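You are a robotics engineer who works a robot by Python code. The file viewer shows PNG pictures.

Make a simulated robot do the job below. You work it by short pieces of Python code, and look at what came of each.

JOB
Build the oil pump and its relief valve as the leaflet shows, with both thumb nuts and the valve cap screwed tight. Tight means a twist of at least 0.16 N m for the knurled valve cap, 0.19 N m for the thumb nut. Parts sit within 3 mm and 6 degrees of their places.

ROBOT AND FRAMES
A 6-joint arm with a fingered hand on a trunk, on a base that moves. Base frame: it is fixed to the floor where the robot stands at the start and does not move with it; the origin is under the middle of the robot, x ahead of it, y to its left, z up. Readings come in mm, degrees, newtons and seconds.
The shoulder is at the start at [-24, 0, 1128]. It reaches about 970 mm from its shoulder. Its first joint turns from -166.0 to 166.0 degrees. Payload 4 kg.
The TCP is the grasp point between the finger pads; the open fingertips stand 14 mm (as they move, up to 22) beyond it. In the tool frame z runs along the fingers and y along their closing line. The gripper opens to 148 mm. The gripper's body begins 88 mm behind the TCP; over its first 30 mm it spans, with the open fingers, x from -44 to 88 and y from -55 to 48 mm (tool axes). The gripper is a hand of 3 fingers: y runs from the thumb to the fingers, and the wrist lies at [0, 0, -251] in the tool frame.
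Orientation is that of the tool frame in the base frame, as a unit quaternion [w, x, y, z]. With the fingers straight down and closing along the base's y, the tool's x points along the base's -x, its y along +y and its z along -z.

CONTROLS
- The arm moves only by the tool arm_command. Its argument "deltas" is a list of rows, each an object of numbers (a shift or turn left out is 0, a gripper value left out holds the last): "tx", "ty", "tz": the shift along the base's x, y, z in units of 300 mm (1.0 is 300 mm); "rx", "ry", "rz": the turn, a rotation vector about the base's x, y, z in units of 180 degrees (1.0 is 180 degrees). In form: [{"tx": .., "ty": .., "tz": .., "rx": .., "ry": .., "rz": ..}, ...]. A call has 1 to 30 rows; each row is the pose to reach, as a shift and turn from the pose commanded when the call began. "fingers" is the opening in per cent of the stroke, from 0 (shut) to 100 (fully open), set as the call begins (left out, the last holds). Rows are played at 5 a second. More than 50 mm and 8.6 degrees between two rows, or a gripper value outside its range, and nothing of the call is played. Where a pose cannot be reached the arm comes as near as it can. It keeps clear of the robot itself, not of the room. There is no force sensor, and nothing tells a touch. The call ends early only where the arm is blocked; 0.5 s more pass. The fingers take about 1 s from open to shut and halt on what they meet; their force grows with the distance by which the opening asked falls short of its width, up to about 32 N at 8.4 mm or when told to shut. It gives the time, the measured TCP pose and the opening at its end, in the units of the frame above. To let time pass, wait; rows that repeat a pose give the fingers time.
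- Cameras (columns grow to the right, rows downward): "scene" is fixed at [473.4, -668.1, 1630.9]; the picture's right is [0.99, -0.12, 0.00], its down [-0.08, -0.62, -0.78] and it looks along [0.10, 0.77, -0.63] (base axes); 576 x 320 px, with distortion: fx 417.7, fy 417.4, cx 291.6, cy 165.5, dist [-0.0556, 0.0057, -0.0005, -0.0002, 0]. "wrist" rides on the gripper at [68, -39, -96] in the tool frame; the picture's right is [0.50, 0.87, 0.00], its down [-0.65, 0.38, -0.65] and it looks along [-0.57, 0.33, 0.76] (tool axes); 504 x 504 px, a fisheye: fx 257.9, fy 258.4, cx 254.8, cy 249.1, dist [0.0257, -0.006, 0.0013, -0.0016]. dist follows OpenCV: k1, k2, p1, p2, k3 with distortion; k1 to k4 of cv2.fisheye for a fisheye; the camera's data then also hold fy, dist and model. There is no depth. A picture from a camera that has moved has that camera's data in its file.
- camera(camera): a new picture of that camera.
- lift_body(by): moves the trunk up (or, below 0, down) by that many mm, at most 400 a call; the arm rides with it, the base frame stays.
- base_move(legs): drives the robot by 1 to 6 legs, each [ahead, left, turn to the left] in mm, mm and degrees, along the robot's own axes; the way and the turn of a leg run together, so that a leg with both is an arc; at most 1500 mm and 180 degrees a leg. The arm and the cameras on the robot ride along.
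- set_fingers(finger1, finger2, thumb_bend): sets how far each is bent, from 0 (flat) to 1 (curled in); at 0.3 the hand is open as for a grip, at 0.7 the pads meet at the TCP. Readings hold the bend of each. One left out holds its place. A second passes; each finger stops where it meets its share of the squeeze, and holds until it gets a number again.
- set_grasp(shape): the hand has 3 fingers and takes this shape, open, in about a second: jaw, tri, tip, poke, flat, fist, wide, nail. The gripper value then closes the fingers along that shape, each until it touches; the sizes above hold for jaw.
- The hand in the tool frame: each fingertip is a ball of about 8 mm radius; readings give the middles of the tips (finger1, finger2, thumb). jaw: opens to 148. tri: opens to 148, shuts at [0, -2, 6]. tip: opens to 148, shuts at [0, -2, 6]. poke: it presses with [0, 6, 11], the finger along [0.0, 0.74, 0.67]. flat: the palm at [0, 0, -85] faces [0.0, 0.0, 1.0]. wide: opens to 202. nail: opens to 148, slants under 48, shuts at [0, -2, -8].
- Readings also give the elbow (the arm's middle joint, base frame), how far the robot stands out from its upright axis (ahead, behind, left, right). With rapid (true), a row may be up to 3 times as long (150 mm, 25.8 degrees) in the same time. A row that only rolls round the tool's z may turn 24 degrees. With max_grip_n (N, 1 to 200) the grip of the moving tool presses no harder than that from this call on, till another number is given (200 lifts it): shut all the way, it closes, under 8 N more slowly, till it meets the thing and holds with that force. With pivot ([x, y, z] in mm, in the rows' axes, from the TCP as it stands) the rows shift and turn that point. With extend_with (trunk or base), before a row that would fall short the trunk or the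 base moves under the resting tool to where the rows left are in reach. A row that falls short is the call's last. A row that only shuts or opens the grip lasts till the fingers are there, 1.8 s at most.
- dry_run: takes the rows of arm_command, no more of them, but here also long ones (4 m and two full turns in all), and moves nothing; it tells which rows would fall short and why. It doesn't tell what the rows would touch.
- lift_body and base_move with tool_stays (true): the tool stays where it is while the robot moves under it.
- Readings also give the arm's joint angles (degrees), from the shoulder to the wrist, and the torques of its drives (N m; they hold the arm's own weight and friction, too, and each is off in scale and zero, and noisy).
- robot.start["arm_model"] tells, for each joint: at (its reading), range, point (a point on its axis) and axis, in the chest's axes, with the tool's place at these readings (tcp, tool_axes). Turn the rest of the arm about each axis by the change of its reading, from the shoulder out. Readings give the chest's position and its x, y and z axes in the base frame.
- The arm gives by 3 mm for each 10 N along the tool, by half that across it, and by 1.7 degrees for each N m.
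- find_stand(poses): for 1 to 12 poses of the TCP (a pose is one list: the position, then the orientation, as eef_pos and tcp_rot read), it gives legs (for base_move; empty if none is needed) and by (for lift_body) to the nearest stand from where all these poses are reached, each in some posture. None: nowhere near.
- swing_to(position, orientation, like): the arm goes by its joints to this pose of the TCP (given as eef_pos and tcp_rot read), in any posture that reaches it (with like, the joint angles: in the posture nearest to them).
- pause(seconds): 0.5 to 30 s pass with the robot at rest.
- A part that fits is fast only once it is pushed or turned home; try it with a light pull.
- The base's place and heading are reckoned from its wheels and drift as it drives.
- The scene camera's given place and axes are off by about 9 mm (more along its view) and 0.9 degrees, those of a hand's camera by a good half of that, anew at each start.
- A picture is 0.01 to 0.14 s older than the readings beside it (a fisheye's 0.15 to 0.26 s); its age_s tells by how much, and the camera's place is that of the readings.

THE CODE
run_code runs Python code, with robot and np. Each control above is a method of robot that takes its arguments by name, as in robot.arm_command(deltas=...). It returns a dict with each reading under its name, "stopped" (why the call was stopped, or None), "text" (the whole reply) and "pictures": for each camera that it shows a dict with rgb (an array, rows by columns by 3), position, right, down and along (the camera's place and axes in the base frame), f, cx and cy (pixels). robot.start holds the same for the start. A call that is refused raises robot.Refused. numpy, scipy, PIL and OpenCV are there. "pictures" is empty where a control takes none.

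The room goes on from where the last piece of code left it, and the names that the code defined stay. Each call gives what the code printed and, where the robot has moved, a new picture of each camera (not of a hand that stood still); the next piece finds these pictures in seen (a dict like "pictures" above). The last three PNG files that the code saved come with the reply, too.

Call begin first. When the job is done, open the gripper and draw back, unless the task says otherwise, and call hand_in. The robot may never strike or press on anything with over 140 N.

Request:
begin()

```text
The code runs in /workdir/runs/start0.
time: 0.0
eef_pos: [310.4, -273.6, 1161.4]
tcp_rot: [0.001, 0.0, 1.0, 0.0]
grip_width: 148.1
shape: jaw
bend: [0.3, 0.3, 0.3]
fingertips: [[70.7, 41.1, 6.1], [-71.5, 40.9, 5.6], [0.4, -81.8, 5.1]]
joint angles: [42.8, 2.9, 0.0, 101.1, 5.4, 70.6, -134.4]
joint torques: [1.42, -13.46, 0.18, -7.93, -0.06, 0.24, -0.02]
elbow: [64.1, -38.9, 1492.7]
trunk travel left (down, up): [-277.0, 40.0]
robot x, y, heading: [1.9, 3.9, 0.0]
stands out: [393.0, 276.0, 340.0, 363.0]
chest position: [-51.6, -0.6, 1132.4]
chest axes: [[0.9915, 0.0, -0.1298], [0.0, 1.0, 0.0], [0.1298, 0.0, 0.9915]]
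at 0 s; pictures: scene, wrist
```

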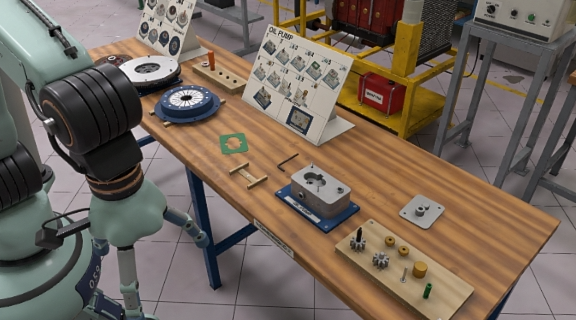

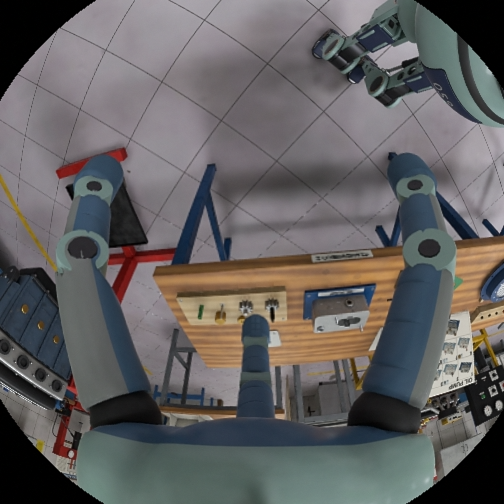

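```python
import numpy as np, cv2, os
from PIL import Image
print(os.getcwd())
for k,v in robot.start.items():
    if k=='pictures':
        for c,p in v.items():
            print(c,{kk:vv for kk,vv in p.items() if kk!='rgb'})
    else: print(k,v)
im=robot.start['pictures']['scene']['rgb']
Image.fromarray(im).resize((1728,960),Image.LANCZOS).save('s.png')
```

```text
/workdir/runs/start0
stopped None
text time: 0.0
eef_pos: [310.4, -273.6, 1161.4]
tcp_rot: [0.001, 0.0, 1.0, 0.0]
grip_width: 148.1
shape: jaw
bend: [0.3, 0.3, 0.3]
fingertips: [[70.7, 41.1, 6.1], [-71.5, 40.9, 5.6], [0.4, -81.8, 5.1]]
joint angles: [42.8, 2.9, 0.0, 101.1, 5.4, 70.6, -134.4]
joint torques: [1.42, -13.46, 0.18, -7.93, -0.06, 0.24, -0.02]
elbow: [64.1, -38.9, 1492.7]
trunk travel left (down, up): [-277.0, 40.0]
robot x, y, heading: [1.9, 3.9, 0.0]
stands out: [393.0, 276.0, 340.0, 363.0]
chest position: [-51.6, -0.6, 1132.4]
chest axes: [[0.9915, 0.0, -0.1298], [0.0, 1.0, 0.0], [0.1298, 0.0, 0.9915]]
time 0.0
eef_pos [310.4, -273.6, 1161.4]
tcp_rot [0.001, 0.0, 1.0, 0.0]
grip_width 148.1
shape jaw
bend [0.3, 0.3, 0.3]
fingertips [[70.7, 41.1, 6.1], [-71.5, 40.9, 5.6], [0.4, -81.8, 5.1]]
joint angles [42.8, 2.9, 0.0, 101.1, 5.4, 70.6, -134.4]
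joint torques [1.42, -13.46, 0.18, -7.93, -0.06, 0.24, -0.02]
elbow [64.1, -38.9, 1492.7]
trunk travel left (down, up) [-277.0, 40.0]
robot x, y, heading [1.9, 3.9, 0.0]
stands out [393.0, 276.0, 340.0, 363.0]
chest position [-51.6, -0.6, 1132.4]
chest axes [[0.9915, 0.0, -0.1298], [0.0, 1.0, 0.0], [0.1298, 0.0, 0.9915]]
scene {'position': array([ 473.4, -668.1, 1630.9]), 'right': array([ 0.9925, -0.1226,  0.    ]), 'down': array([-0.0769, -0.6223, -0.779 ]), 'along': array([ 0.0955,  0.7731, -0.627 ]), 'f': 417.7, 'cx': 291.6, 'cy': 165.5, 'fy': 417.4, 'dist': array([-0.0556,  0.0057, -0.0005, -0.0002,  0.    ]), 'model': 'radial', 'age_s': 0.039}
wrist {'position': array([ 243.5, -312.2, 1258. ]), 'right': array([-5.008e-01,  8.656e-01, -4.000e-04]), 'down': array([0.6549, 0.3793, 0.6537]), 'along': array([ 0.5659,  0.3271, -0.7567]), 'f': 257.9, 'cx': 254.8, 'cy': 249.1, 'fy': 258.4, 'dist': array([ 0.0257, -0.006 ,  0.0013, -0.0016]), 'model': 'fisheye', 'age_s': 0.243}
arm_model {'at': [42.79, 2.86, 0.0, 101.09, 5.39, 70.61, -134.36], 'range': [[-164.0, 164.0], [-84.0, 118.0], [0.0, 0.0], [2.0, 147.0], [-164.0, 164.0], [-115.0, 115.0], [-172.0, 172.0]], 'point': [[30.0, 0.0, -167.5], [30.0, 0.0, 0.0], [34.1, -3.8, 112.2], [71.6, -38.5, 372.0], [157.1, -117.6, 382.3], [324.4, -272.6, 325.6], [333.6, -272.6, 256.2]], 'axis': [[0.0, 0.0, -1.0], [0.6794, 0.7338, 0.0], [0.0, 0.0, 0.0], [0.6794, 0.7338, 0.0], [0.7122, -0.6593, -0.241], [0.693, 0.7152, 0.0912], [0.1305, -0.0001, -0.9914]], 'slides': [False, False, False, False, False, False, False], 'tcp': [357.1, -272.6, 77.1], 'tool_axes': [[-0.9914, -0.0003, -0.1305], [-0.0003, 1.0, -0.0001], [0.1305, -0.0001, -0.9914]]}
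at 0 s; pictures: s.png
```

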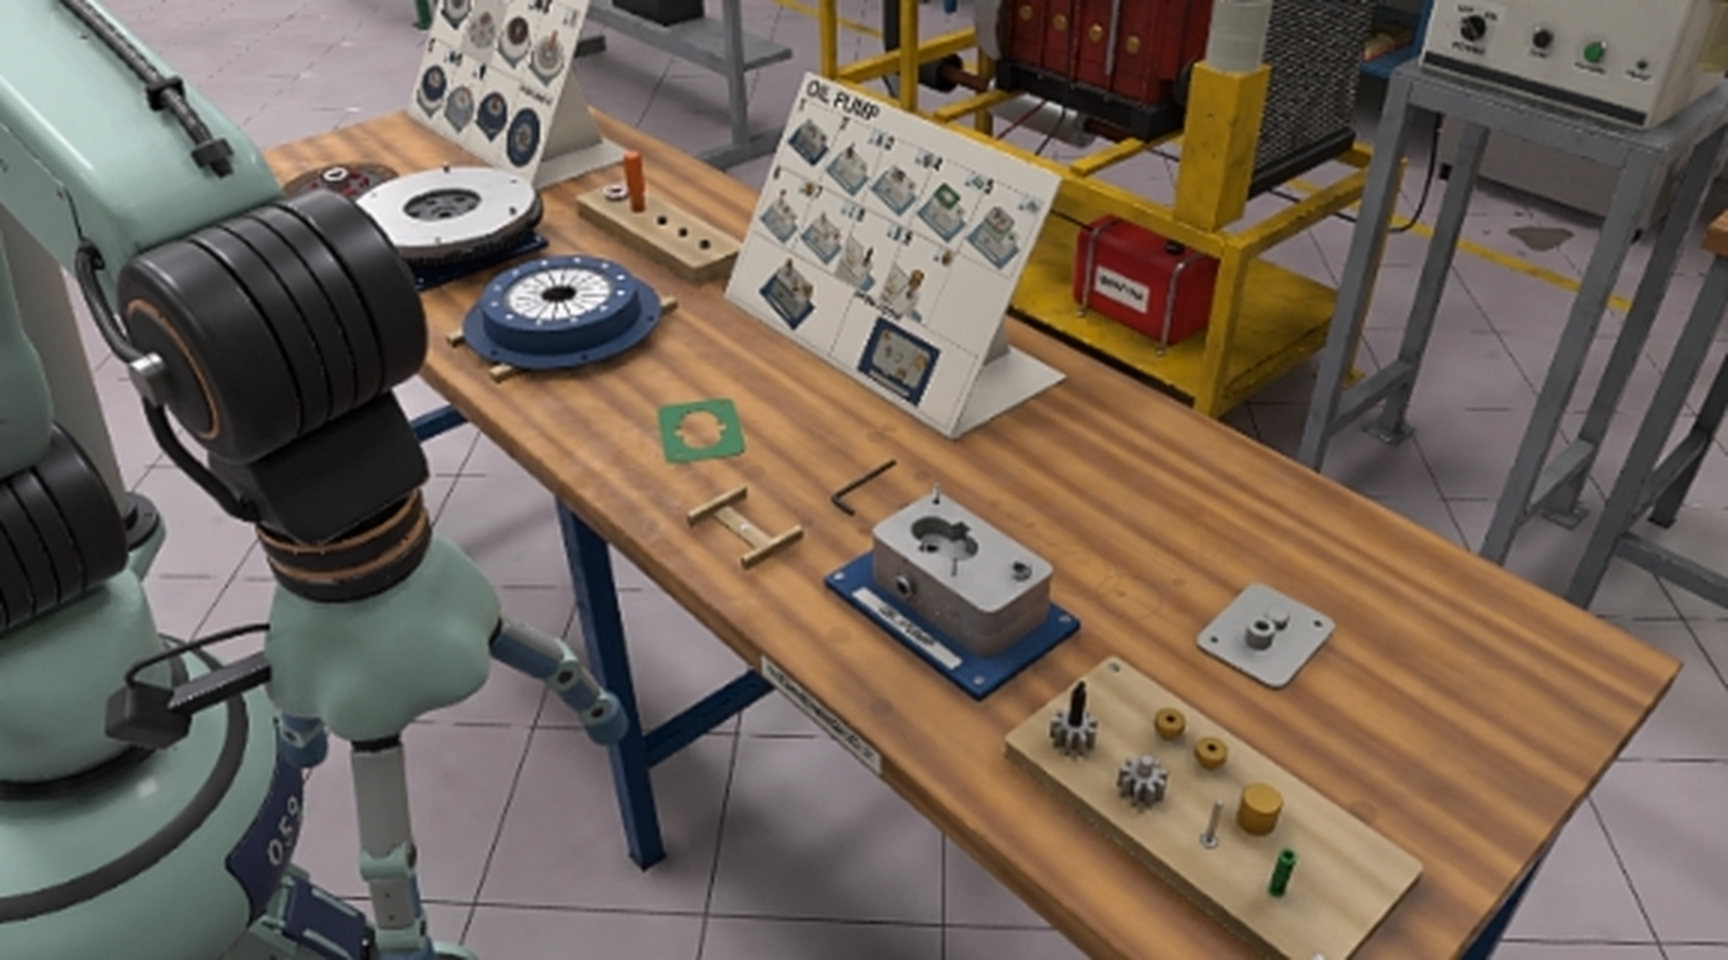

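```python
src = r'''
import numpy as np, cv2, time
from PIL import Image, ImageDraw
from scipy.spatial.transform import Rotation as Rot
np.set_printoptions(precision=2, suppress=True, linewidth=160)
def Kof(p): return np.array([[p['f'],0,p['cx']],[0,p['fy'],p['cy']],[0,0,1.]])
def Rof(p): return np.stack([p['right'],p['down'],p['along']],1)
def rays_cam(p,uv):
    uv=np.array(uv,float).reshape(-1,1,2)
    if p['model']=='fisheye':
        x=(uv[:,0,0]-p['cx'])/p['f']; y=(uv[:,0,1]-p['cy'])/p['fy']
        td=np.hypot(x,y); k=p['dist']; t=td.copy()
        for i in range(20):
            f=t*(1+k[0]*t**2+k[1]*t**4+k[2]*t**6+k[3]*t**8)-td
            df=1+3*k[0]*t**2+5*k[1]*t**4+7*k[2]*t**6+9*k[3]*t**8
            t=t-f/df
        s=np.sin(t)/np.maximum(td,1e-9)
        return np.stack([x*s,y*s,np.cos(t)],1)
    n=cv2.undistortPoints(uv,Kof(p),np.array(p['dist'],float)).reshape(-1,2)
    d=np.c_[n,np.ones(len(n))]
    return d/np.linalg.norm(d,axis=1,keepdims=True)
def rays(p,uv): return rays_cam(p,uv)@Rof(p).T
def proj_cam(p,c):
    if p['model']=='fisheye':
        r=np.hypot(c[:,0],c[:,1]); t=np.arctan2(r,c[:,2]); k=p['dist']
        td=t*(1+k[0]*t**2+k[1]*t**4+k[2]*t**6+k[3]*t**8)
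        s=td/np.maximum(r,1e-9)
        return np.stack([p['cx']+p['f']*c[:,0]*s,p['cy']+p['fy']*c[:,1]*s],1)
    x=c[:,0]/c[:,2]; y=c[:,1]/c[:,2]; k=p['dist']; r2=x*x+y*y
    d=1+k[0]*r2+k[1]*r2**2+k[4]*r2**3
    xd=x*d+2*k[2]*x*y+k[3]*(r2+2*x*x); yd=y*d+k[2]*(r2+2*y*y)+2*k[3]*x*y
    return np.stack([p['cx']+p['f']*xd,p['cy']+p['fy']*yd],1)
def proj(p,X):
    X=np.array(X,float).reshape(-1,3)
    return proj_cam(p,(X-p['position'])@Rof(p))
def onz(p,uv,z):
    d=rays(p,uv); o=np.array(p['position'])
    return o+d*((z-o[2])/d[:,2])[:,None]
def tri(obs):
    A=np.zeros((3,3)); b=np.zeros(3)
    L=[]
    for p,uv in obs:
        d=rays(p,uv)[0]; M=np.eye(3)-np.outer(d,d); A+=M; b+=M@p['position']; L.append((M,p['position']))
    X=np.linalg.solve(A,b)
    return X,[round(float(np.linalg.norm(M@(X-o))),2) for M,o in L]
def crop(p,box,scale=4,name='c.png',grid=0,marks=None):
    rgb=p['rgb'] if isinstance(p,dict) else p
    x0,y0,x1,y1=[int(b) for b in box]
    im=Image.fromarray(rgb).crop((x0,y0,x1,y1)).resize(((x1-x0)*scale,(y1-y0)*scale),Image.BICUBIC)
    d=ImageDraw.Draw(im)
    if grid:
        for x in range((x0//grid+1)*grid,x1,grid):
            X=(x-x0+.5)*scale; d.line([X,0,X,8],fill=(255,255,0)); d.text((X+2,8),str(x),fill=(255,255,0))
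        for y in range((y0//grid+1)*grid,y1,grid):
            Y=(y-y0+.5)*scale; d.line([0,Y,8,Y],fill=(255,255,0)); d.text((10,Y-4),str(y),fill=(255,255,0))
    if marks is not None:
        for u,v in np.array(marks).reshape(-1,2):
            X=(u-x0+.5)*scale; Y=(v-y0+.5)*scale; d.ellipse([X-1.5,Y-1.5,X+1.5,Y+1.5],fill=(255,0,0))
    if name: im.save(name)
    return im
def virt(p,target,fov=40,size=900,up=(0,0,1),name='v.png'):
    # pinhole view toward target
    a=np.array(target,float)-p['position']; a/=np.linalg.norm(a)
    r=np.cross(a,up); r/=np.linalg.norm(r); dn=np.cross(a,r)
    f=size/2/np.tan(np.radians(fov/2))
    u,v=np.meshgrid(np.arange(size),np.arange(size))
    D=(u[...,None]-size/2)/f*r+(v[...,None]-size/2)/f*dn+a
    uv=proj_cam(p,D.reshape(-1,3)@Rof(p)).reshape(size,size,2).astype(np.float32)
    im=cv2.remap(p['rgb'],uv[...,0],uv[...,1],cv2.INTER_CUBIC)
    if name: Image.fromarray(im).save(name)
    return dict(rgb=im,position=p['position'],right=r,down=dn,along=a,f=f,fy=f,cx=size/2,cy=size/2,dist=np.zeros(5),model='radial')
def q2R(q): return Rot.from_quat([q[1],q[2],q[3],q[0]]).as_matrix()
def R2q(R):
    q=Rot.from_matrix(R).as_quat(); return [q[3],q[0],q[1],q[2]]
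'''
open('h.py','w').write(src); exec(src)
S0=robot.start['pictures']['scene']; W0=robot.start['pictures']['wrist']
crop(W0,(140,230,420,380),6,'c.png',grid=20)
print(tri([(S0,(560,221)),(W0,(206,367))]))
print(tri([(S0,(326,232)),(W0,(304,291))]))
print(tri([(S0,(275,193)),(W0,(375,285))]))
```

```text
(array([1345.15,   55.42,  770.93]), [8.68, 8.68])
(array([659.62,  85.76, 786.38]), [5.97, 5.97])
(array([535.07, 258.13, 789.28]), [8.3, 8.3])
at 0 s; pictures: c.png
```

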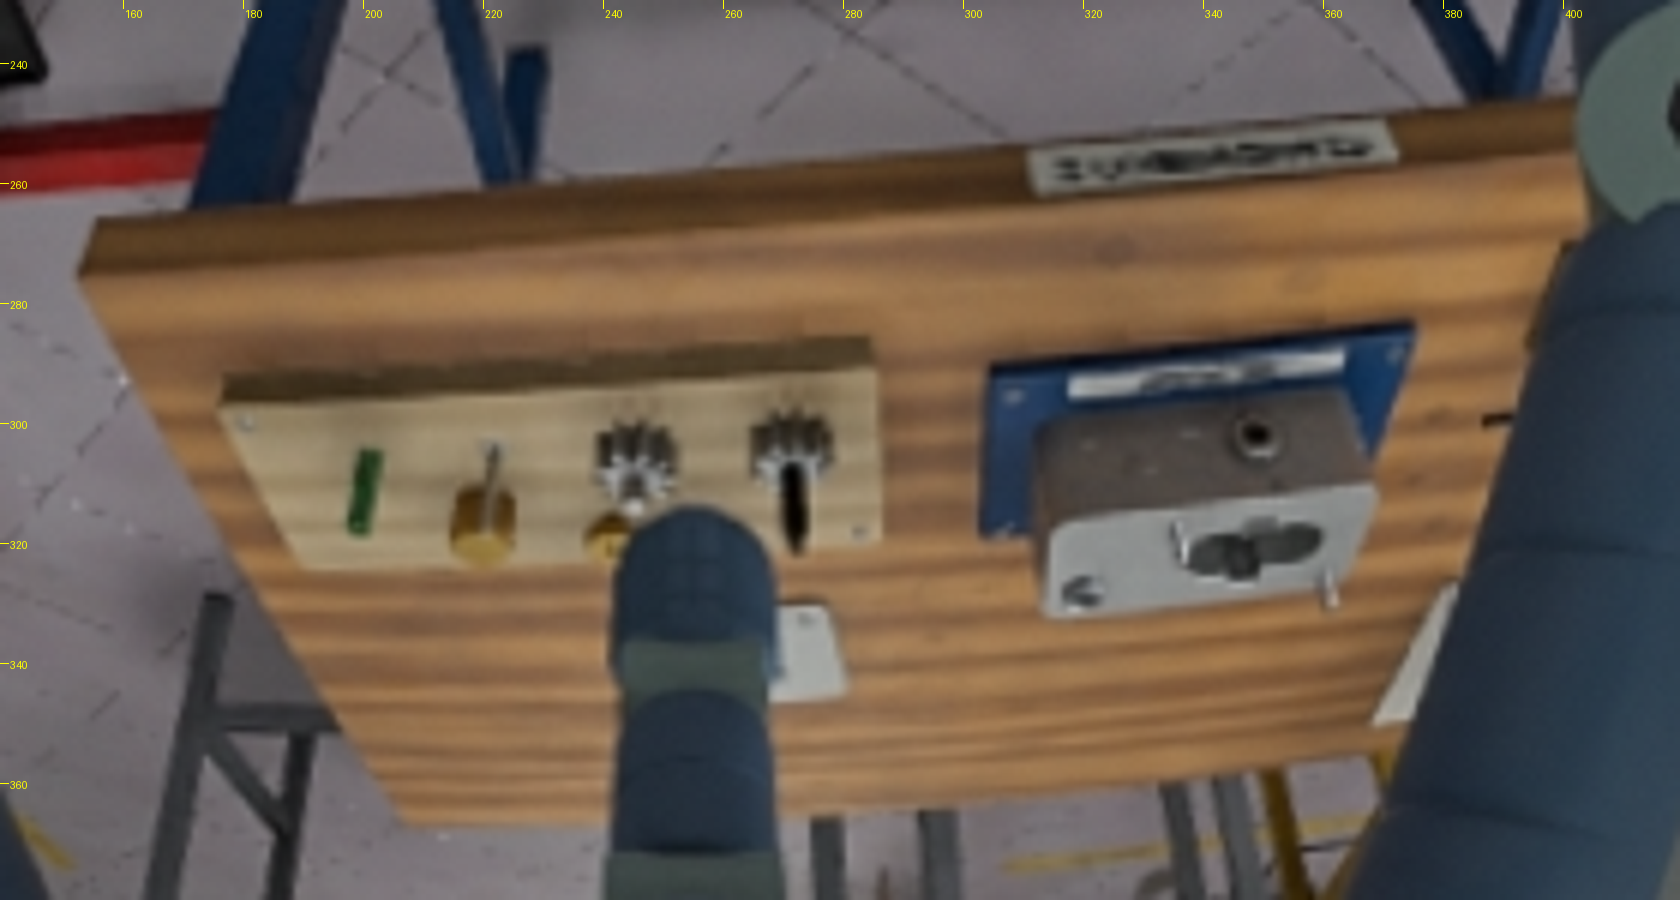

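```python
def topview(p,z,x0,x1,y0,y1,res=1.0,name='t.png',grid=100,marks=None,ret=False):
    # image: up = +x, left = +y
    xs=np.arange(x1,x0,-res); ys=np.arange(y1,y0,-res)
    Y,X=np.meshgrid(ys,xs)
    uv=proj(p,np.stack([X,Y,np.full_like(X,z,dtype=float)],-1).reshape(-1,3)).reshape(X.shape+(2,)).astype(np.float32)
    im=Image.fromarray(cv2.remap(p['rgb'],uv[...,0],uv[...,1],cv2.INTER_CUBIC))
    d=ImageDraw.Draw(im)
    if grid:
        for x in np.arange(np.ceil(x0/grid)*grid,x1,grid):
            r=(x1-x)/res; d.line([0,r,12,r],fill=(255,255,0)); d.text((14,r-5),'x%d'%x,fill=(255,255,0))
            for y in np.arange(np.ceil(y0/grid)*grid,y1,grid):
                c=(y1-y)/res; d.line([c-2,r,c+2,r],fill=(0,255,255)); d.line([c,r-2,c,r+2],fill=(0,255,255))
        for y in np.arange(np.ceil(y0/grid)*grid,y1,grid):
            c=(y1-y)/res; d.line([c,0,c,12],fill=(255,255,0)); d.text((c+2,12),'y%d'%y,fill=(255,255,0))
    if marks is not None:
        for m in marks:
            c=(y1-m[1])/res; r=(x1-m[0])/res; d.ellipse([c-2,r-2,c+2,r+2],fill=(255,0,0))
    if name: im.save(name)
    return im
topview(S0,775,0,1400,-400,1300,1.3)
for n,uv in dict(edge1=(187,165),edge2=(363,319),corner=(560,221),gasket=(234,143),cover=(422,212),pump=(318,200),leafL=(242,98),leafR=(318,145)).items(): print(n,onz(S0,uv,775))
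```

```text
edge1 [[263.17 431.88 775.  ]]
edge2 [[ 695.96 -181.63  775.  ]]
corner [[1335.64   40.78  775.  ]]
gasket [[418.73 536.95 775.  ]]
cover [[951.11 128.36 775.  ]]
pump [[661.45 215.57 775.  ]]
leafL [[456.09 850.48 775.  ]]
leafR [[708.96 489.01 775.  ]]
at 0 s; pictures: t.png
```

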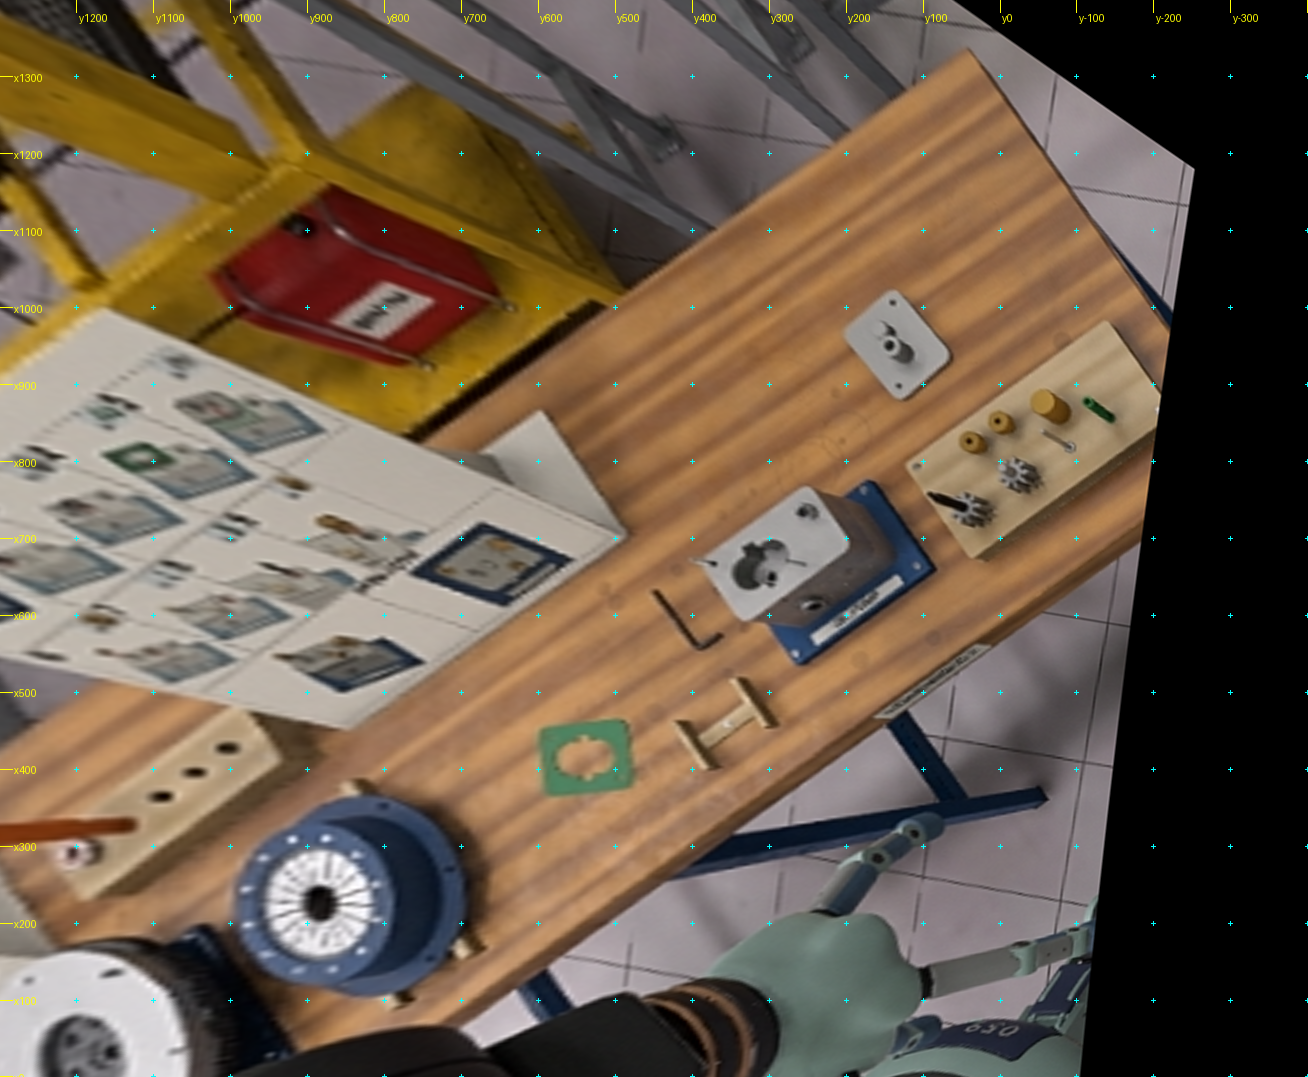

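```python
src2 = r'''
ST={}
def upd(r,quiet=False):
    ST['r']=r
    if 'eef_pos' in r:
        ST['p']=np.array(r['eef_pos'],float); ST['R']=q2R(r['tcp_rot'])
    if r.get('stopped'): print('STOPPED:',r['stopped'])
    return r
def sync():
    ST['cp']=ST['p'].copy(); ST['cR']=ST['R'].copy()
def status():
    r=ST['r']
    print('t',r['time'],'pos',ST['p'],'cmd',ST['cp'],'rot err',np.degrees(Rot.from_matrix(ST['R']@ST['cR'].T).as_rotvec()),'grip',r['grip_width'],r['shape'],'bend',r['bend'])
    print('  joints',r['joint angles'],'torq',r['joint torques'],'tips',r['fingertips'])
def Rz(a): return Rot.from_euler('z',a,degrees=True).as_matrix()
def Rv(v): return Rot.from_rotvec(np.radians(np.array(v,float))).as_matrix()
RD=np.diag([-1.,1,-1])
def down(yaw): return Rz(yaw)@RD
def rows_for(poses):
    out=[]
    for p,R in poses:
        d=(np.array(p)-ST['cp'])/300; w=Rot.from_matrix(R@ST['cR'].T).as_rotvec()/np.pi
        out.append(dict(tx=float(d[0]),ty=float(d[1]),tz=float(d[2]),rx=float(w[0]),ry=float(w[1]),rz=float(w[2])))
    return out
def interp(p0,R0,p1,R1,step=40,astep=7.5):
    w=Rot.from_matrix(R1@R0.T).as_rotvec()
    n=int(max(1,np.ceil(np.linalg.norm(p1-p0)/step-1e-6),np.ceil(np.degrees(np.linalg.norm(w))/astep-1e-6)))
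    return [(p0+(p1-p0)*i/n,Rot.from_rotvec(w*i/n).as_matrix()@R0) for i in range(1,n+1)]
def play(poses,chunk=20,**kw):
    r=None
    for i in range(0,len(poses),chunk):
        ps=poses[i:i+chunk]
        r=upd(robot.arm_command(deltas=rows_for(ps),**kw))
        kw.pop('fingers',None)
        if r.get('stopped'):
            print(r['text']); sync(); raise RuntimeError('stopped')
        ST['cp']=np.array(ps[-1][0],float); ST['cR']=ps[-1][1].copy()
    return r
def go(p=None,R=None,step=40,astep=7.5,hold=0,**kw):
    p=ST['cp'].copy() if p is None else np.array(p,float); R=ST['cR'].copy() if R is None else R
    ps=interp(ST['cp'],ST['cR'],p,R,step,astep); ps+=[ps[-1]]*hold
    return play(ps,**kw)
def rel(d,**kw): return go(ST['cp']+np.array(d,float),**kw)
def dry(p,R):
    r=robot.dry_run(deltas=rows_for([(np.array(p,float),R)])); return r['text']
def cam(c='wrist'):
    r=robot.camera(camera=c); return r['pictures'][c]
def swing(p,R,like=None):
    kw={} if like is None else dict(like=list(map(float,like)))
    r=upd(robot.swing_to(position=[float(x) for x in p],orientation=[float(x) for x in R2q(R)],**kw))
    if r.get('stopped'): sync()
    else: ST['cp']=np.array(p,float); ST['cR']=R.copy()
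    return r
'''
open('h2.py','w').write(src2); exec(src2)
upd(robot.start); sync()
r=upd(robot.base_move(legs=[[0,0,35.2]])); sync(); print(r['text'])
```

```text
time: 2.1
eef_pos: [411.9, -39.4, 1162.1]
tcp_rot: [0.0, -0.307, 0.952, 0.0]
grip_width: 148.1
shape: jaw
bend: [0.3, 0.3, 0.3]
fingertips: [[70.7, 41.1, 6.1], [-71.5, 40.9, 5.6], [0.4, -81.8, 5.1]]
joint angles: [42.8, 2.9, 0.0, 101.1, 5.4, 70.6, -134.3]
joint torques: [1.89, -13.46, 0.29, -7.73, 0.01, 0.22, -0.04]
elbow: [76.7, 6.6, 1492.6]
trunk travel left (down, up): [-277.0, 40.0]
robot x, y, heading: [-0.3, 3.9, 35.5]
stands out: [393.0, 276.0, 340.0, 363.0]
chest position: [-43.8, -31.3, 1131.8]
chest axes: [[0.8043, 0.5799, -0.1298], [-0.5849, 0.8111, -0.0001], [0.1052, 0.076, 0.9915]]
at 2 s; pictures: scene, wrist
```

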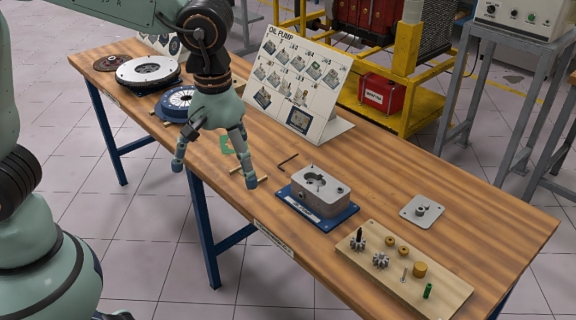

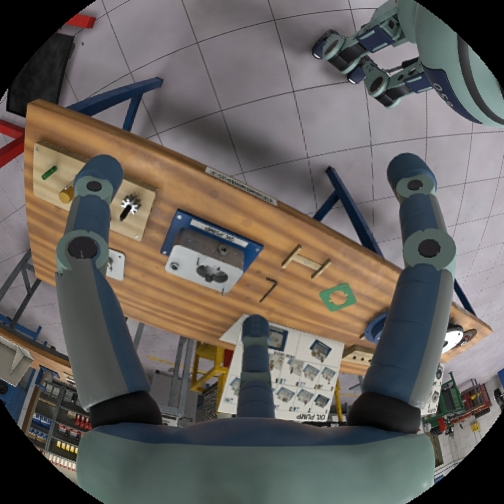

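```python
W1=seen['wrist']; S1=seen['scene']
print(tri([(S0,(353,59)),(W1,(218,412))]))
print(tri([(S0,(318,145)),(W1,(244,314))]))
print(tri([(S0,(242,99)),(W1,(344,343))]))
# camera in tool frame
Rt=ST['R']; 
CR=Rt.T@Rof(W1); CP=Rt.T@(W1['position']-ST['p'])
print(CR,CP)
Rt0=q2R(robot.start['tcp_rot']); print(Rt0.T@Rof(W0),Rt0.T@(W0['position']-robot.start['eef_pos']))
crop(W1,(200,290,360,440),6,'c.png',grid=20)
```

```text
(array([ 827.57,  593.64, 1053.28]), [12.2, 12.2])
(array([723.88, 562.87, 725.89]), [4.46, 4.46])
(array([441.14, 943.9 , 730.03]), [17.48, 17.48])
[[ 0.5  -0.66 -0.56]
 [ 0.86  0.38  0.33]
 [-0.   -0.65  0.76]] [ 67.72 -39.47 -95.8 ]
[[ 0.5  -0.66 -0.56]
 [ 0.87  0.38  0.33]
 [-0.   -0.65  0.76]] [ 66.71 -38.6  -96.73]
at 2 s; pictures: c.png
```

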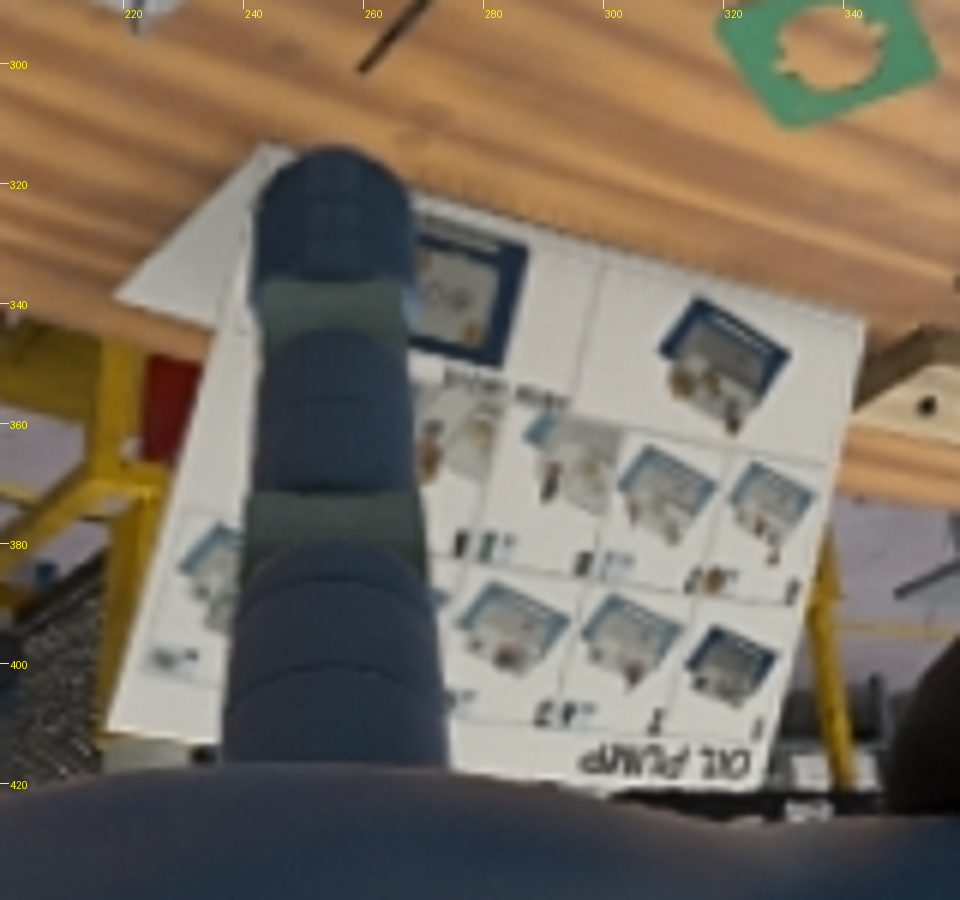

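```python
H=35.3
Nn=np.array([np.cos(np.radians(H)),np.sin(np.radians(H)),0]); Ll=np.array([-Nn[1],Nn[0],0]); Zz=np.array([0,0,1.])
def B(n,l,z): return n*Nn+l*Ll+z*Zz
def toB(p): p=np.array(p); return np.stack([p@Nn,p@Ll,p[...,2]],-1)
print(toB(ST['p']))
print(dry(B(120,-330,1160),down(H)))
r=go(B(120,-330,1160),down(H)); print(r['text'])
```

```text
[ 313.4  -270.18 1162.1 ]
every row is in reach
fingertips at the last pose, as now bent (base frame): [[206.0, -208.0, 1154.0], [322.0, -125.0, 1154.0], [336.0, -267.0, 1154.0]]
time: 3.8
eef_pos: [286.3, -198.1, 1159.7]
tcp_rot: [0.004, -0.304, 0.953, 0.0]
grip_width: 148.1
shape: jaw
bend: [0.3, 0.3, 0.3]
fingertips: [[70.7, 41.1, 6.1], [-71.5, 40.9, 5.6], [0.4, -81.8, 5.1]]
joint angles: [73.0, -5.1, 0.0, 114.3, 8.0, 68.6, -165.3]
joint torques: [1.35, -8.47, 0.12, -7.99, -0.08, 0.21, -0.01]
elbow: [22.4, 11.8, 1501.9]
joints allow a turn about the tool's z of: [330.0, 0.0]
trunk travel left (down, up): [-277.0, 40.0]
robot x, y, heading: [-0.3, 3.9, 35.5]
stands out: [260.0, 276.0, 340.0, 420.0]
chest position: [-43.8, -31.5, 1131.8]
chest axes: [[0.8041, 0.5802, -0.1298], [-0.5851, 0.8109, 0.0], [0.1053, 0.0759, 0.9915]]
at 4 s; pictures: scene, wrist
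```

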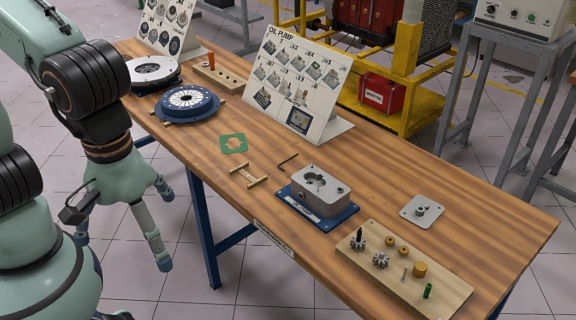

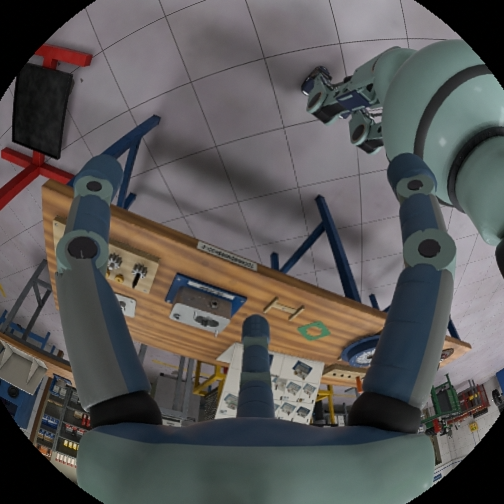

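```python
go(B(380,-60,1200),down(H-30))
r=upd(robot.base_move(legs=[[140,0,0]])); sync(); print(r['text'])
print(toB(ST['p']))
```

```text
time: 7.8
eef_pos: [458.9, 253.1, 1197.6]
tcp_rot: [0.0, -0.05, 0.999, -0.001]
grip_width: 148.1
shape: jaw
bend: [0.3, 0.3, 0.3]
fingertips: [[70.7, 41.1, 6.1], [-71.5, 40.9, 5.6], [0.4, -81.8, 5.1]]
joint angles: [9.9, -3.5, 0.0, 100.7, 1.2, 75.4, -70.0]
joint torques: [0.63, -11.57, 0.15, -7.64, -0.09, 0.29, 0.0]
elbow: [146.2, 101.1, 1499.1]
trunk travel left (down, up): [-277.0, 40.0]
robot x, y, heading: [114.0, 83.4, 35.8]
stands out: [471.0, 276.0, 340.0, 260.0]
chest position: [71.9, 51.0, 1131.8]
chest axes: [[0.803, 0.5815, -0.1305], [-0.5865, 0.8099, 0.0], [0.1057, 0.0765, 0.9914]]
[ 520.78  -58.61 1197.6 ]
at 8 s; pictures: scene, wrist
```

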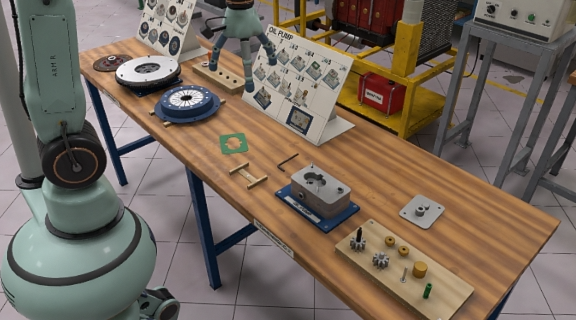

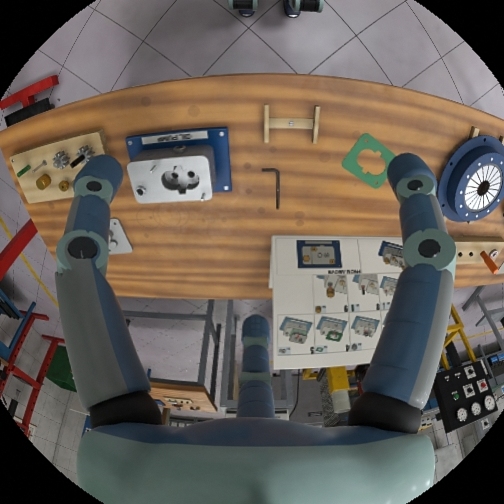

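```python
W2=seen['wrist']
go(B(560,200,1150),down(H-30)); robot.pause(seconds=0.5)
W3=cam(); status()
crop(W2,(100,80,420,400),4,'c.png',grid=20)
crop(W3,(60,80,380,400),4,'d.png',grid=20)
```

```text
t 9.8 pos [ 340.2  488.4 1150.4] cmd [ 341.47  486.83 1150.  ] rot err [ 0.01 -0.23 -0.03] grip 148.1 jaw bend [0.3, 0.3, 0.3]
  joints [-26.0, 10.3, 0.0, 91.5, -3.6, 71.4, -32.4] torq [0.09, -16.79, 0.23, -7.64, 0.06, 0.22, -0.03] tips [[70.7, 41.1, 6.1], [-71.5, 40.9, 5.6], [0.4, -81.8, 5.1]]
at 10 s; pictures: scene, wrist, c.png, d.png
```

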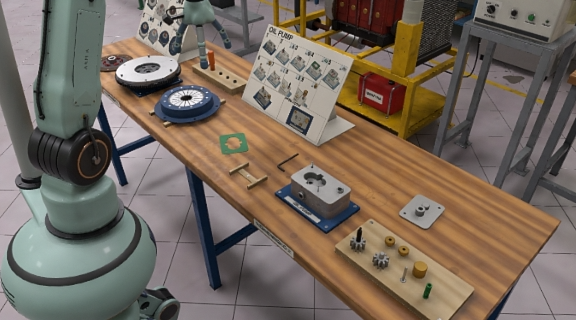

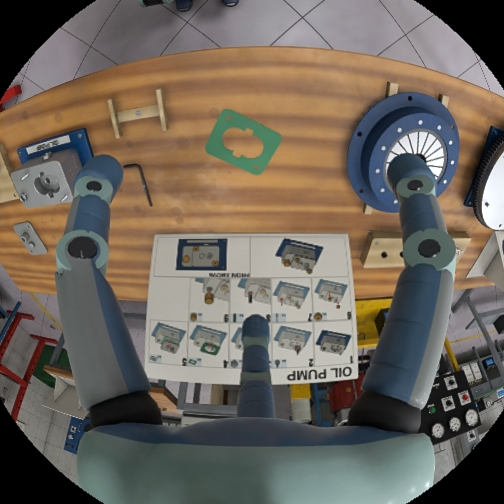

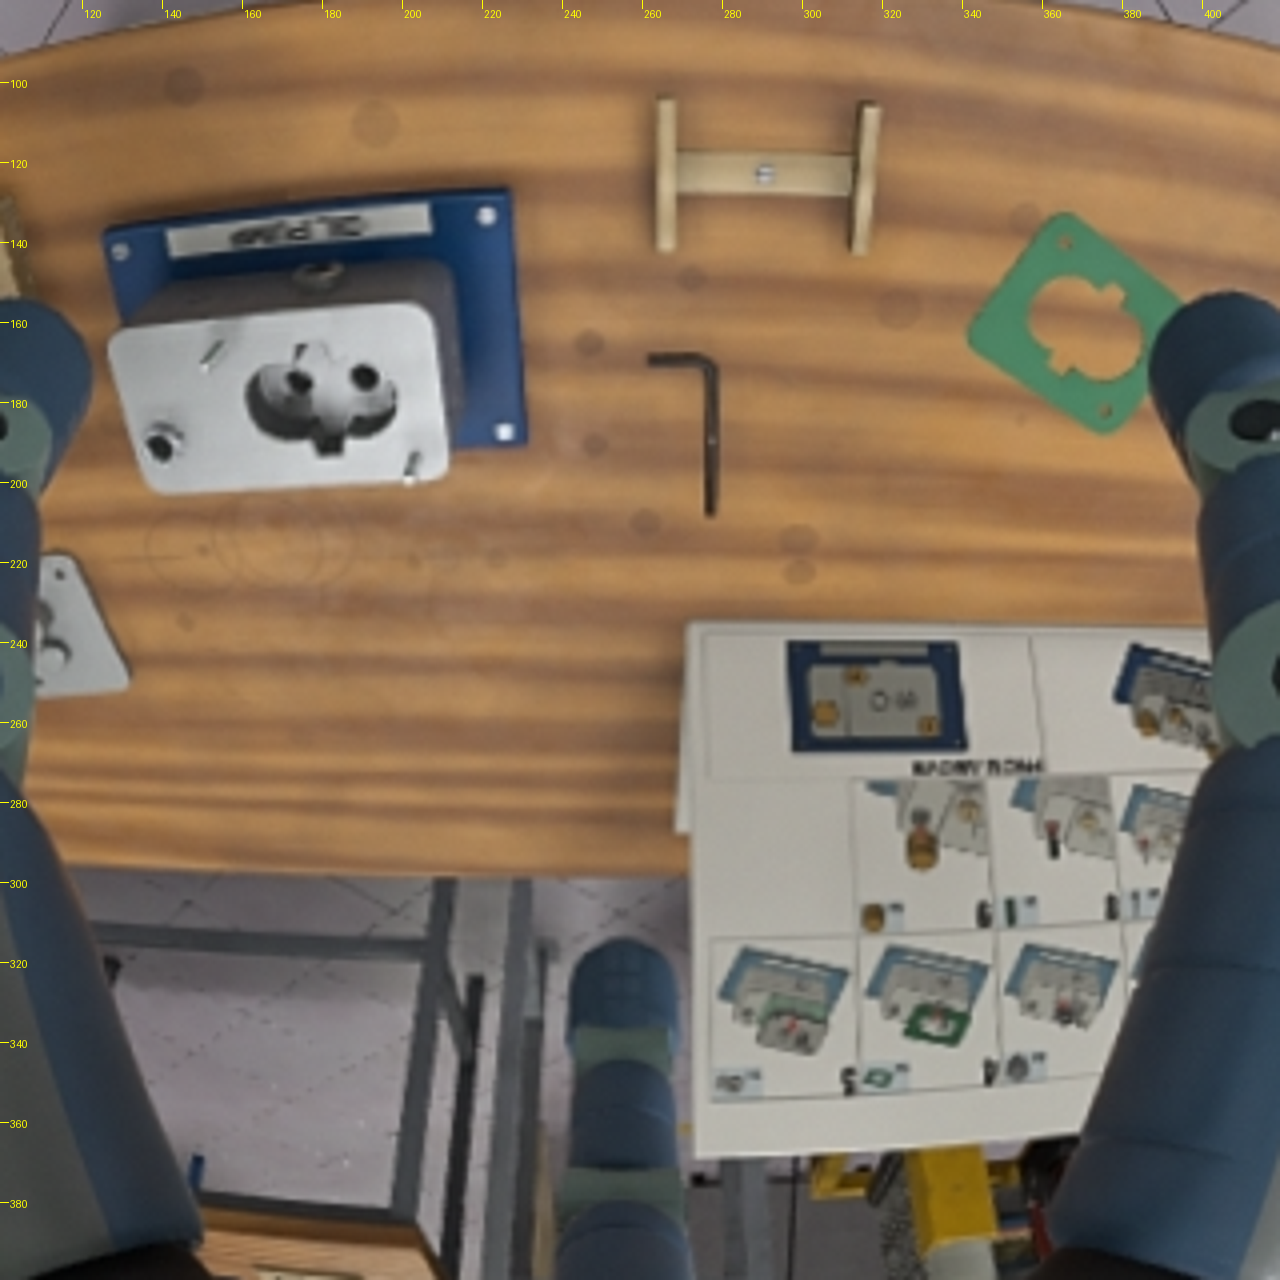

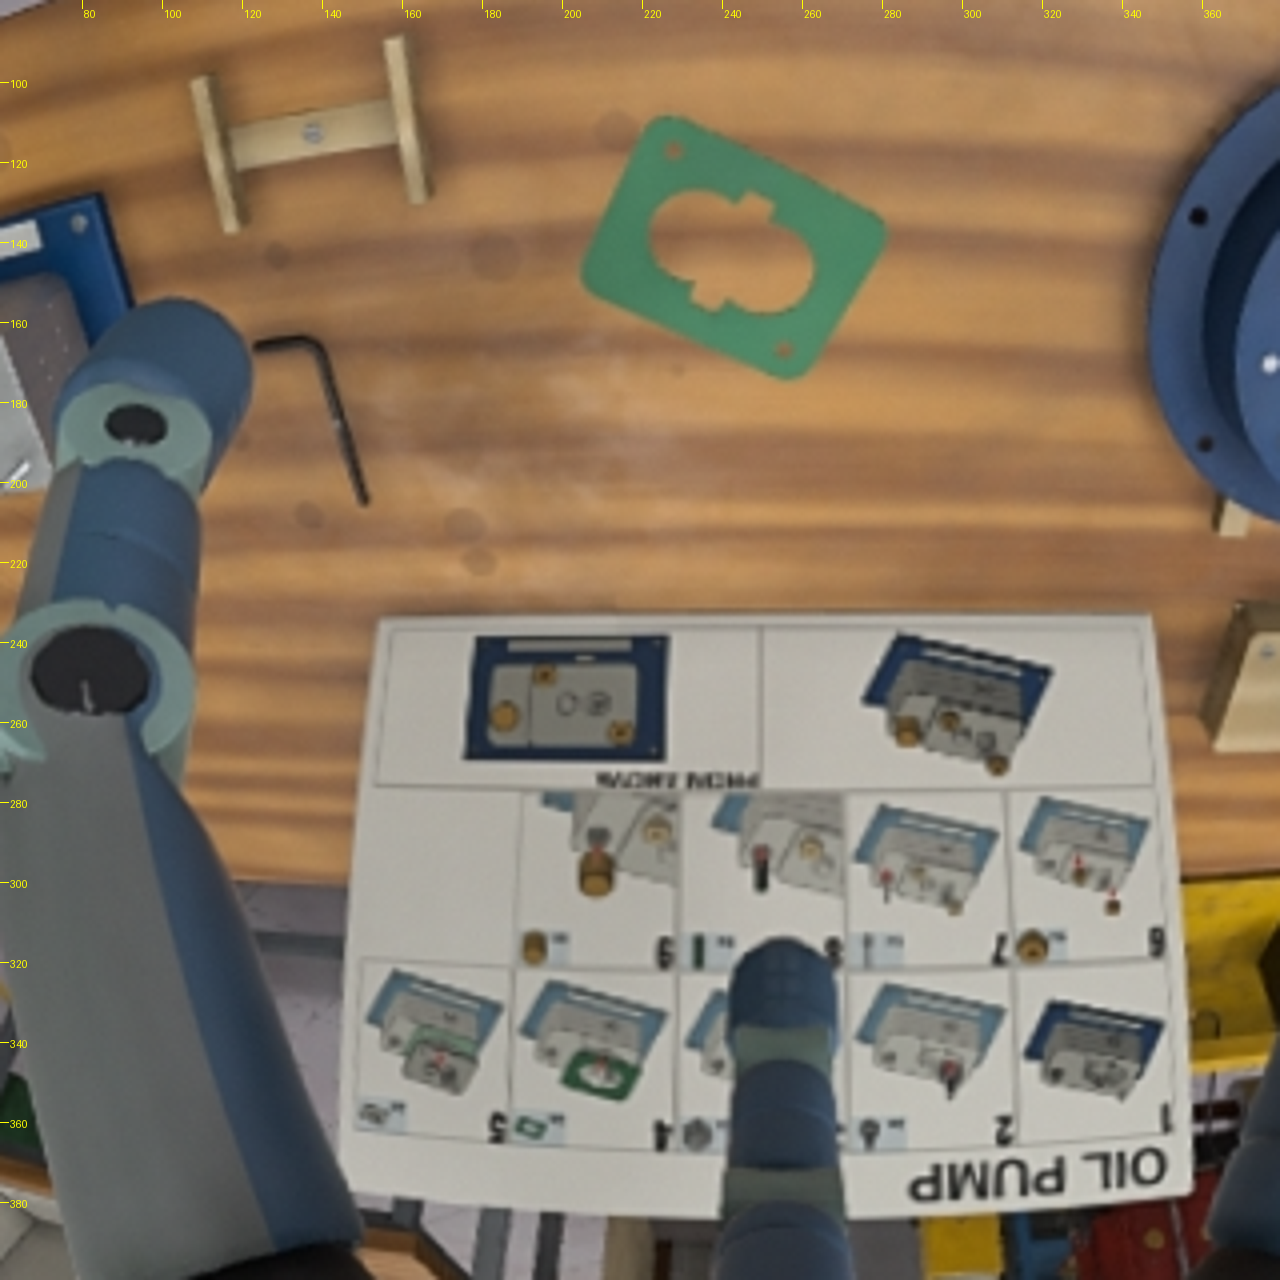

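```python
def c2(x,y,x0,y0,s): return (x0+x/s-.5,y0+y/s-.5)
for n,a,b in [('leaf BR',(688,622),(380,618)),('leaf TR',(695,1157),(336,1185)),('Hscrew',(765,174),(313,132)),('gh1',(1066,242),(673,150)),('gh2',(1105,411),(785,350)),('knot',(692,278),(278,256)),('knot2',(645,522),(309,515)),('hexend',(710,517),(365,504)),('blue screw',(487,215),(80,223))]:
    X,e=tri([(W2,c2(*a,100,80,4)),(W3,c2(*b,60,80,4))]); print(n,toB(X),e)
```

```text
leaf BR [809.27 -19.7  819.08] [0.18, 0.18]
leaf TR [ 956.08  -18.76 1078.38] [0.39, 0.39]
Hscrew [549.4    4.51 822.61] [0.69, 0.69]
gh1 [571.3  156.16 818.86] [0.27, 0.27]
gh2 [663.35 201.56 815.57] [0.17, 0.17]
knot [603.92 -26.3  816.87] [0.1, 0.1]
knot2 [744.   -46.   814.84] [0.25, 0.25]
hexend [737.8  -10.94 817.85] [0.33, 0.33]
blue screw [ 568.88 -120.62  829.41] [0.09, 0.09]
at 10 s; pictures: none, as the robot has not moved
```

```python
CP=np.array([68.,-39.2,-96]); 
def pitched(yaw,pitch): # tool down, camera looks along bench direction 'yaw' (0 = n), fingers pitched forward
    return Rz(H+yaw)@Rv([0,-pitch,0])@down(-30)
def campose(c,R): return np.array(c)-R@CP
LP0=np.array([809.3,-19.5,819]); LU=np.array([146.8,0,259.3]); LU/=np.linalg.norm(LU); LN=np.array([-LU[2],0,LU[0]])
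def leafpt(l,u,d=0):
    q=LP0+LU*u+LN*d; return B(q[0],l,q[2])
def leafview(p,l0,l1,u0,u1,res=0.25,name='l.png'):
    ls=np.arange(l1,l0,-res); us=np.arange(u1,u0,-res)
    Lg,Ug=np.meshgrid(ls,us)
    n=LP0[0]+LU[0]*Ug; z=LP0[2]+LU[2]*Ug
    X=n[...,None]*Nn+Lg[...,None]*Ll+z[...,None]*Zz
    uv=proj(p,X.reshape(-1,3)).reshape(Lg.shape+(2,)).astype(np.float32)
    im=cv2.remap(p['rgb'],uv[...,0],uv[...,1],cv2.INTER_CUBIC); Image.fromarray(im).save(name)
R=pitched(0,30)
for l in (280,190,80):
    p=campose(leafpt(l,220,235),R); print(toB(p),dry(p,R))
```

```text
[ 829.16  279.95 1082.33] every row is in reach
fingertips at the last pose, as now bent (base frame): [[447.0, 747.0, 1057.0], [575.0, 750.0, 1118.0], [529.0, 631.0, 1057.0]]
[ 829.16  189.95 1082.33] every row is in reach
fingertips at the last pose, as now bent (base frame): [[499.0, 673.0, 1057.0], [627.0, 677.0, 1118.0], [581.0, 557.0, 1057.0]]
[ 829.16   79.95 1082.33] every row is in reach
fingertips at the last pose, as now bent (base frame): [[562.0, 584.0, 1057.0], [690.0, 587.0, 1118.0], [644.0, 468.0, 1057.0]]
at 10 s; pictures: scene, wrist
```

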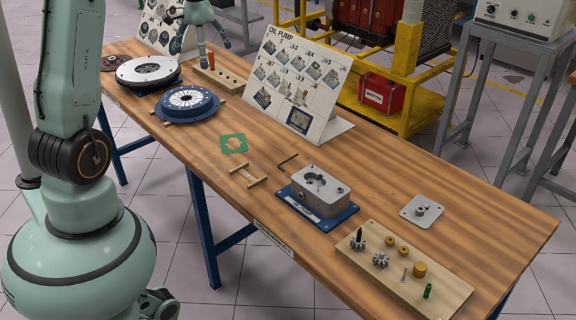

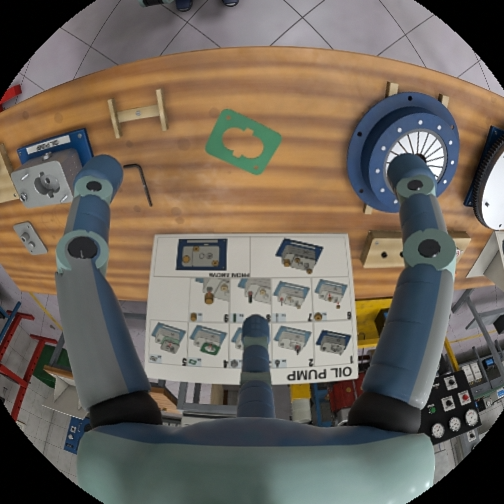

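```python
go(B(700,280,1130),R)
LV=[]
for i,l in enumerate((290,190,90)):
    go(campose(leafpt(l,220,235),R),R); robot.pause(seconds=0.5)
    p=cam(); LV.append(p); leafview(p,l-130,l+130,0,300,0.25,'l%d.png'%i)
status()
```

```text
t 15.9 pos [ 627.1  553.9 1082.3] cmd [ 624.73  552.55 1082.33] rot err [ 0.08 -0.08  0.41] grip 148.1 jaw bend [0.3, 0.3, 0.3]
  joints [-8.4, 30.8, 0.0, 74.7, -8.6, 37.6, -46.3] torq [-0.21, -23.71, 0.1, -8.41, -0.17, -0.23, 0.01] tips [[70.7, 41.1, 6.1], [-71.5, 40.9, 5.6], [0.4, -81.8, 5.1]]
at 16 s; pictures: scene, wrist, l0.png, l1.png, l2.png
```

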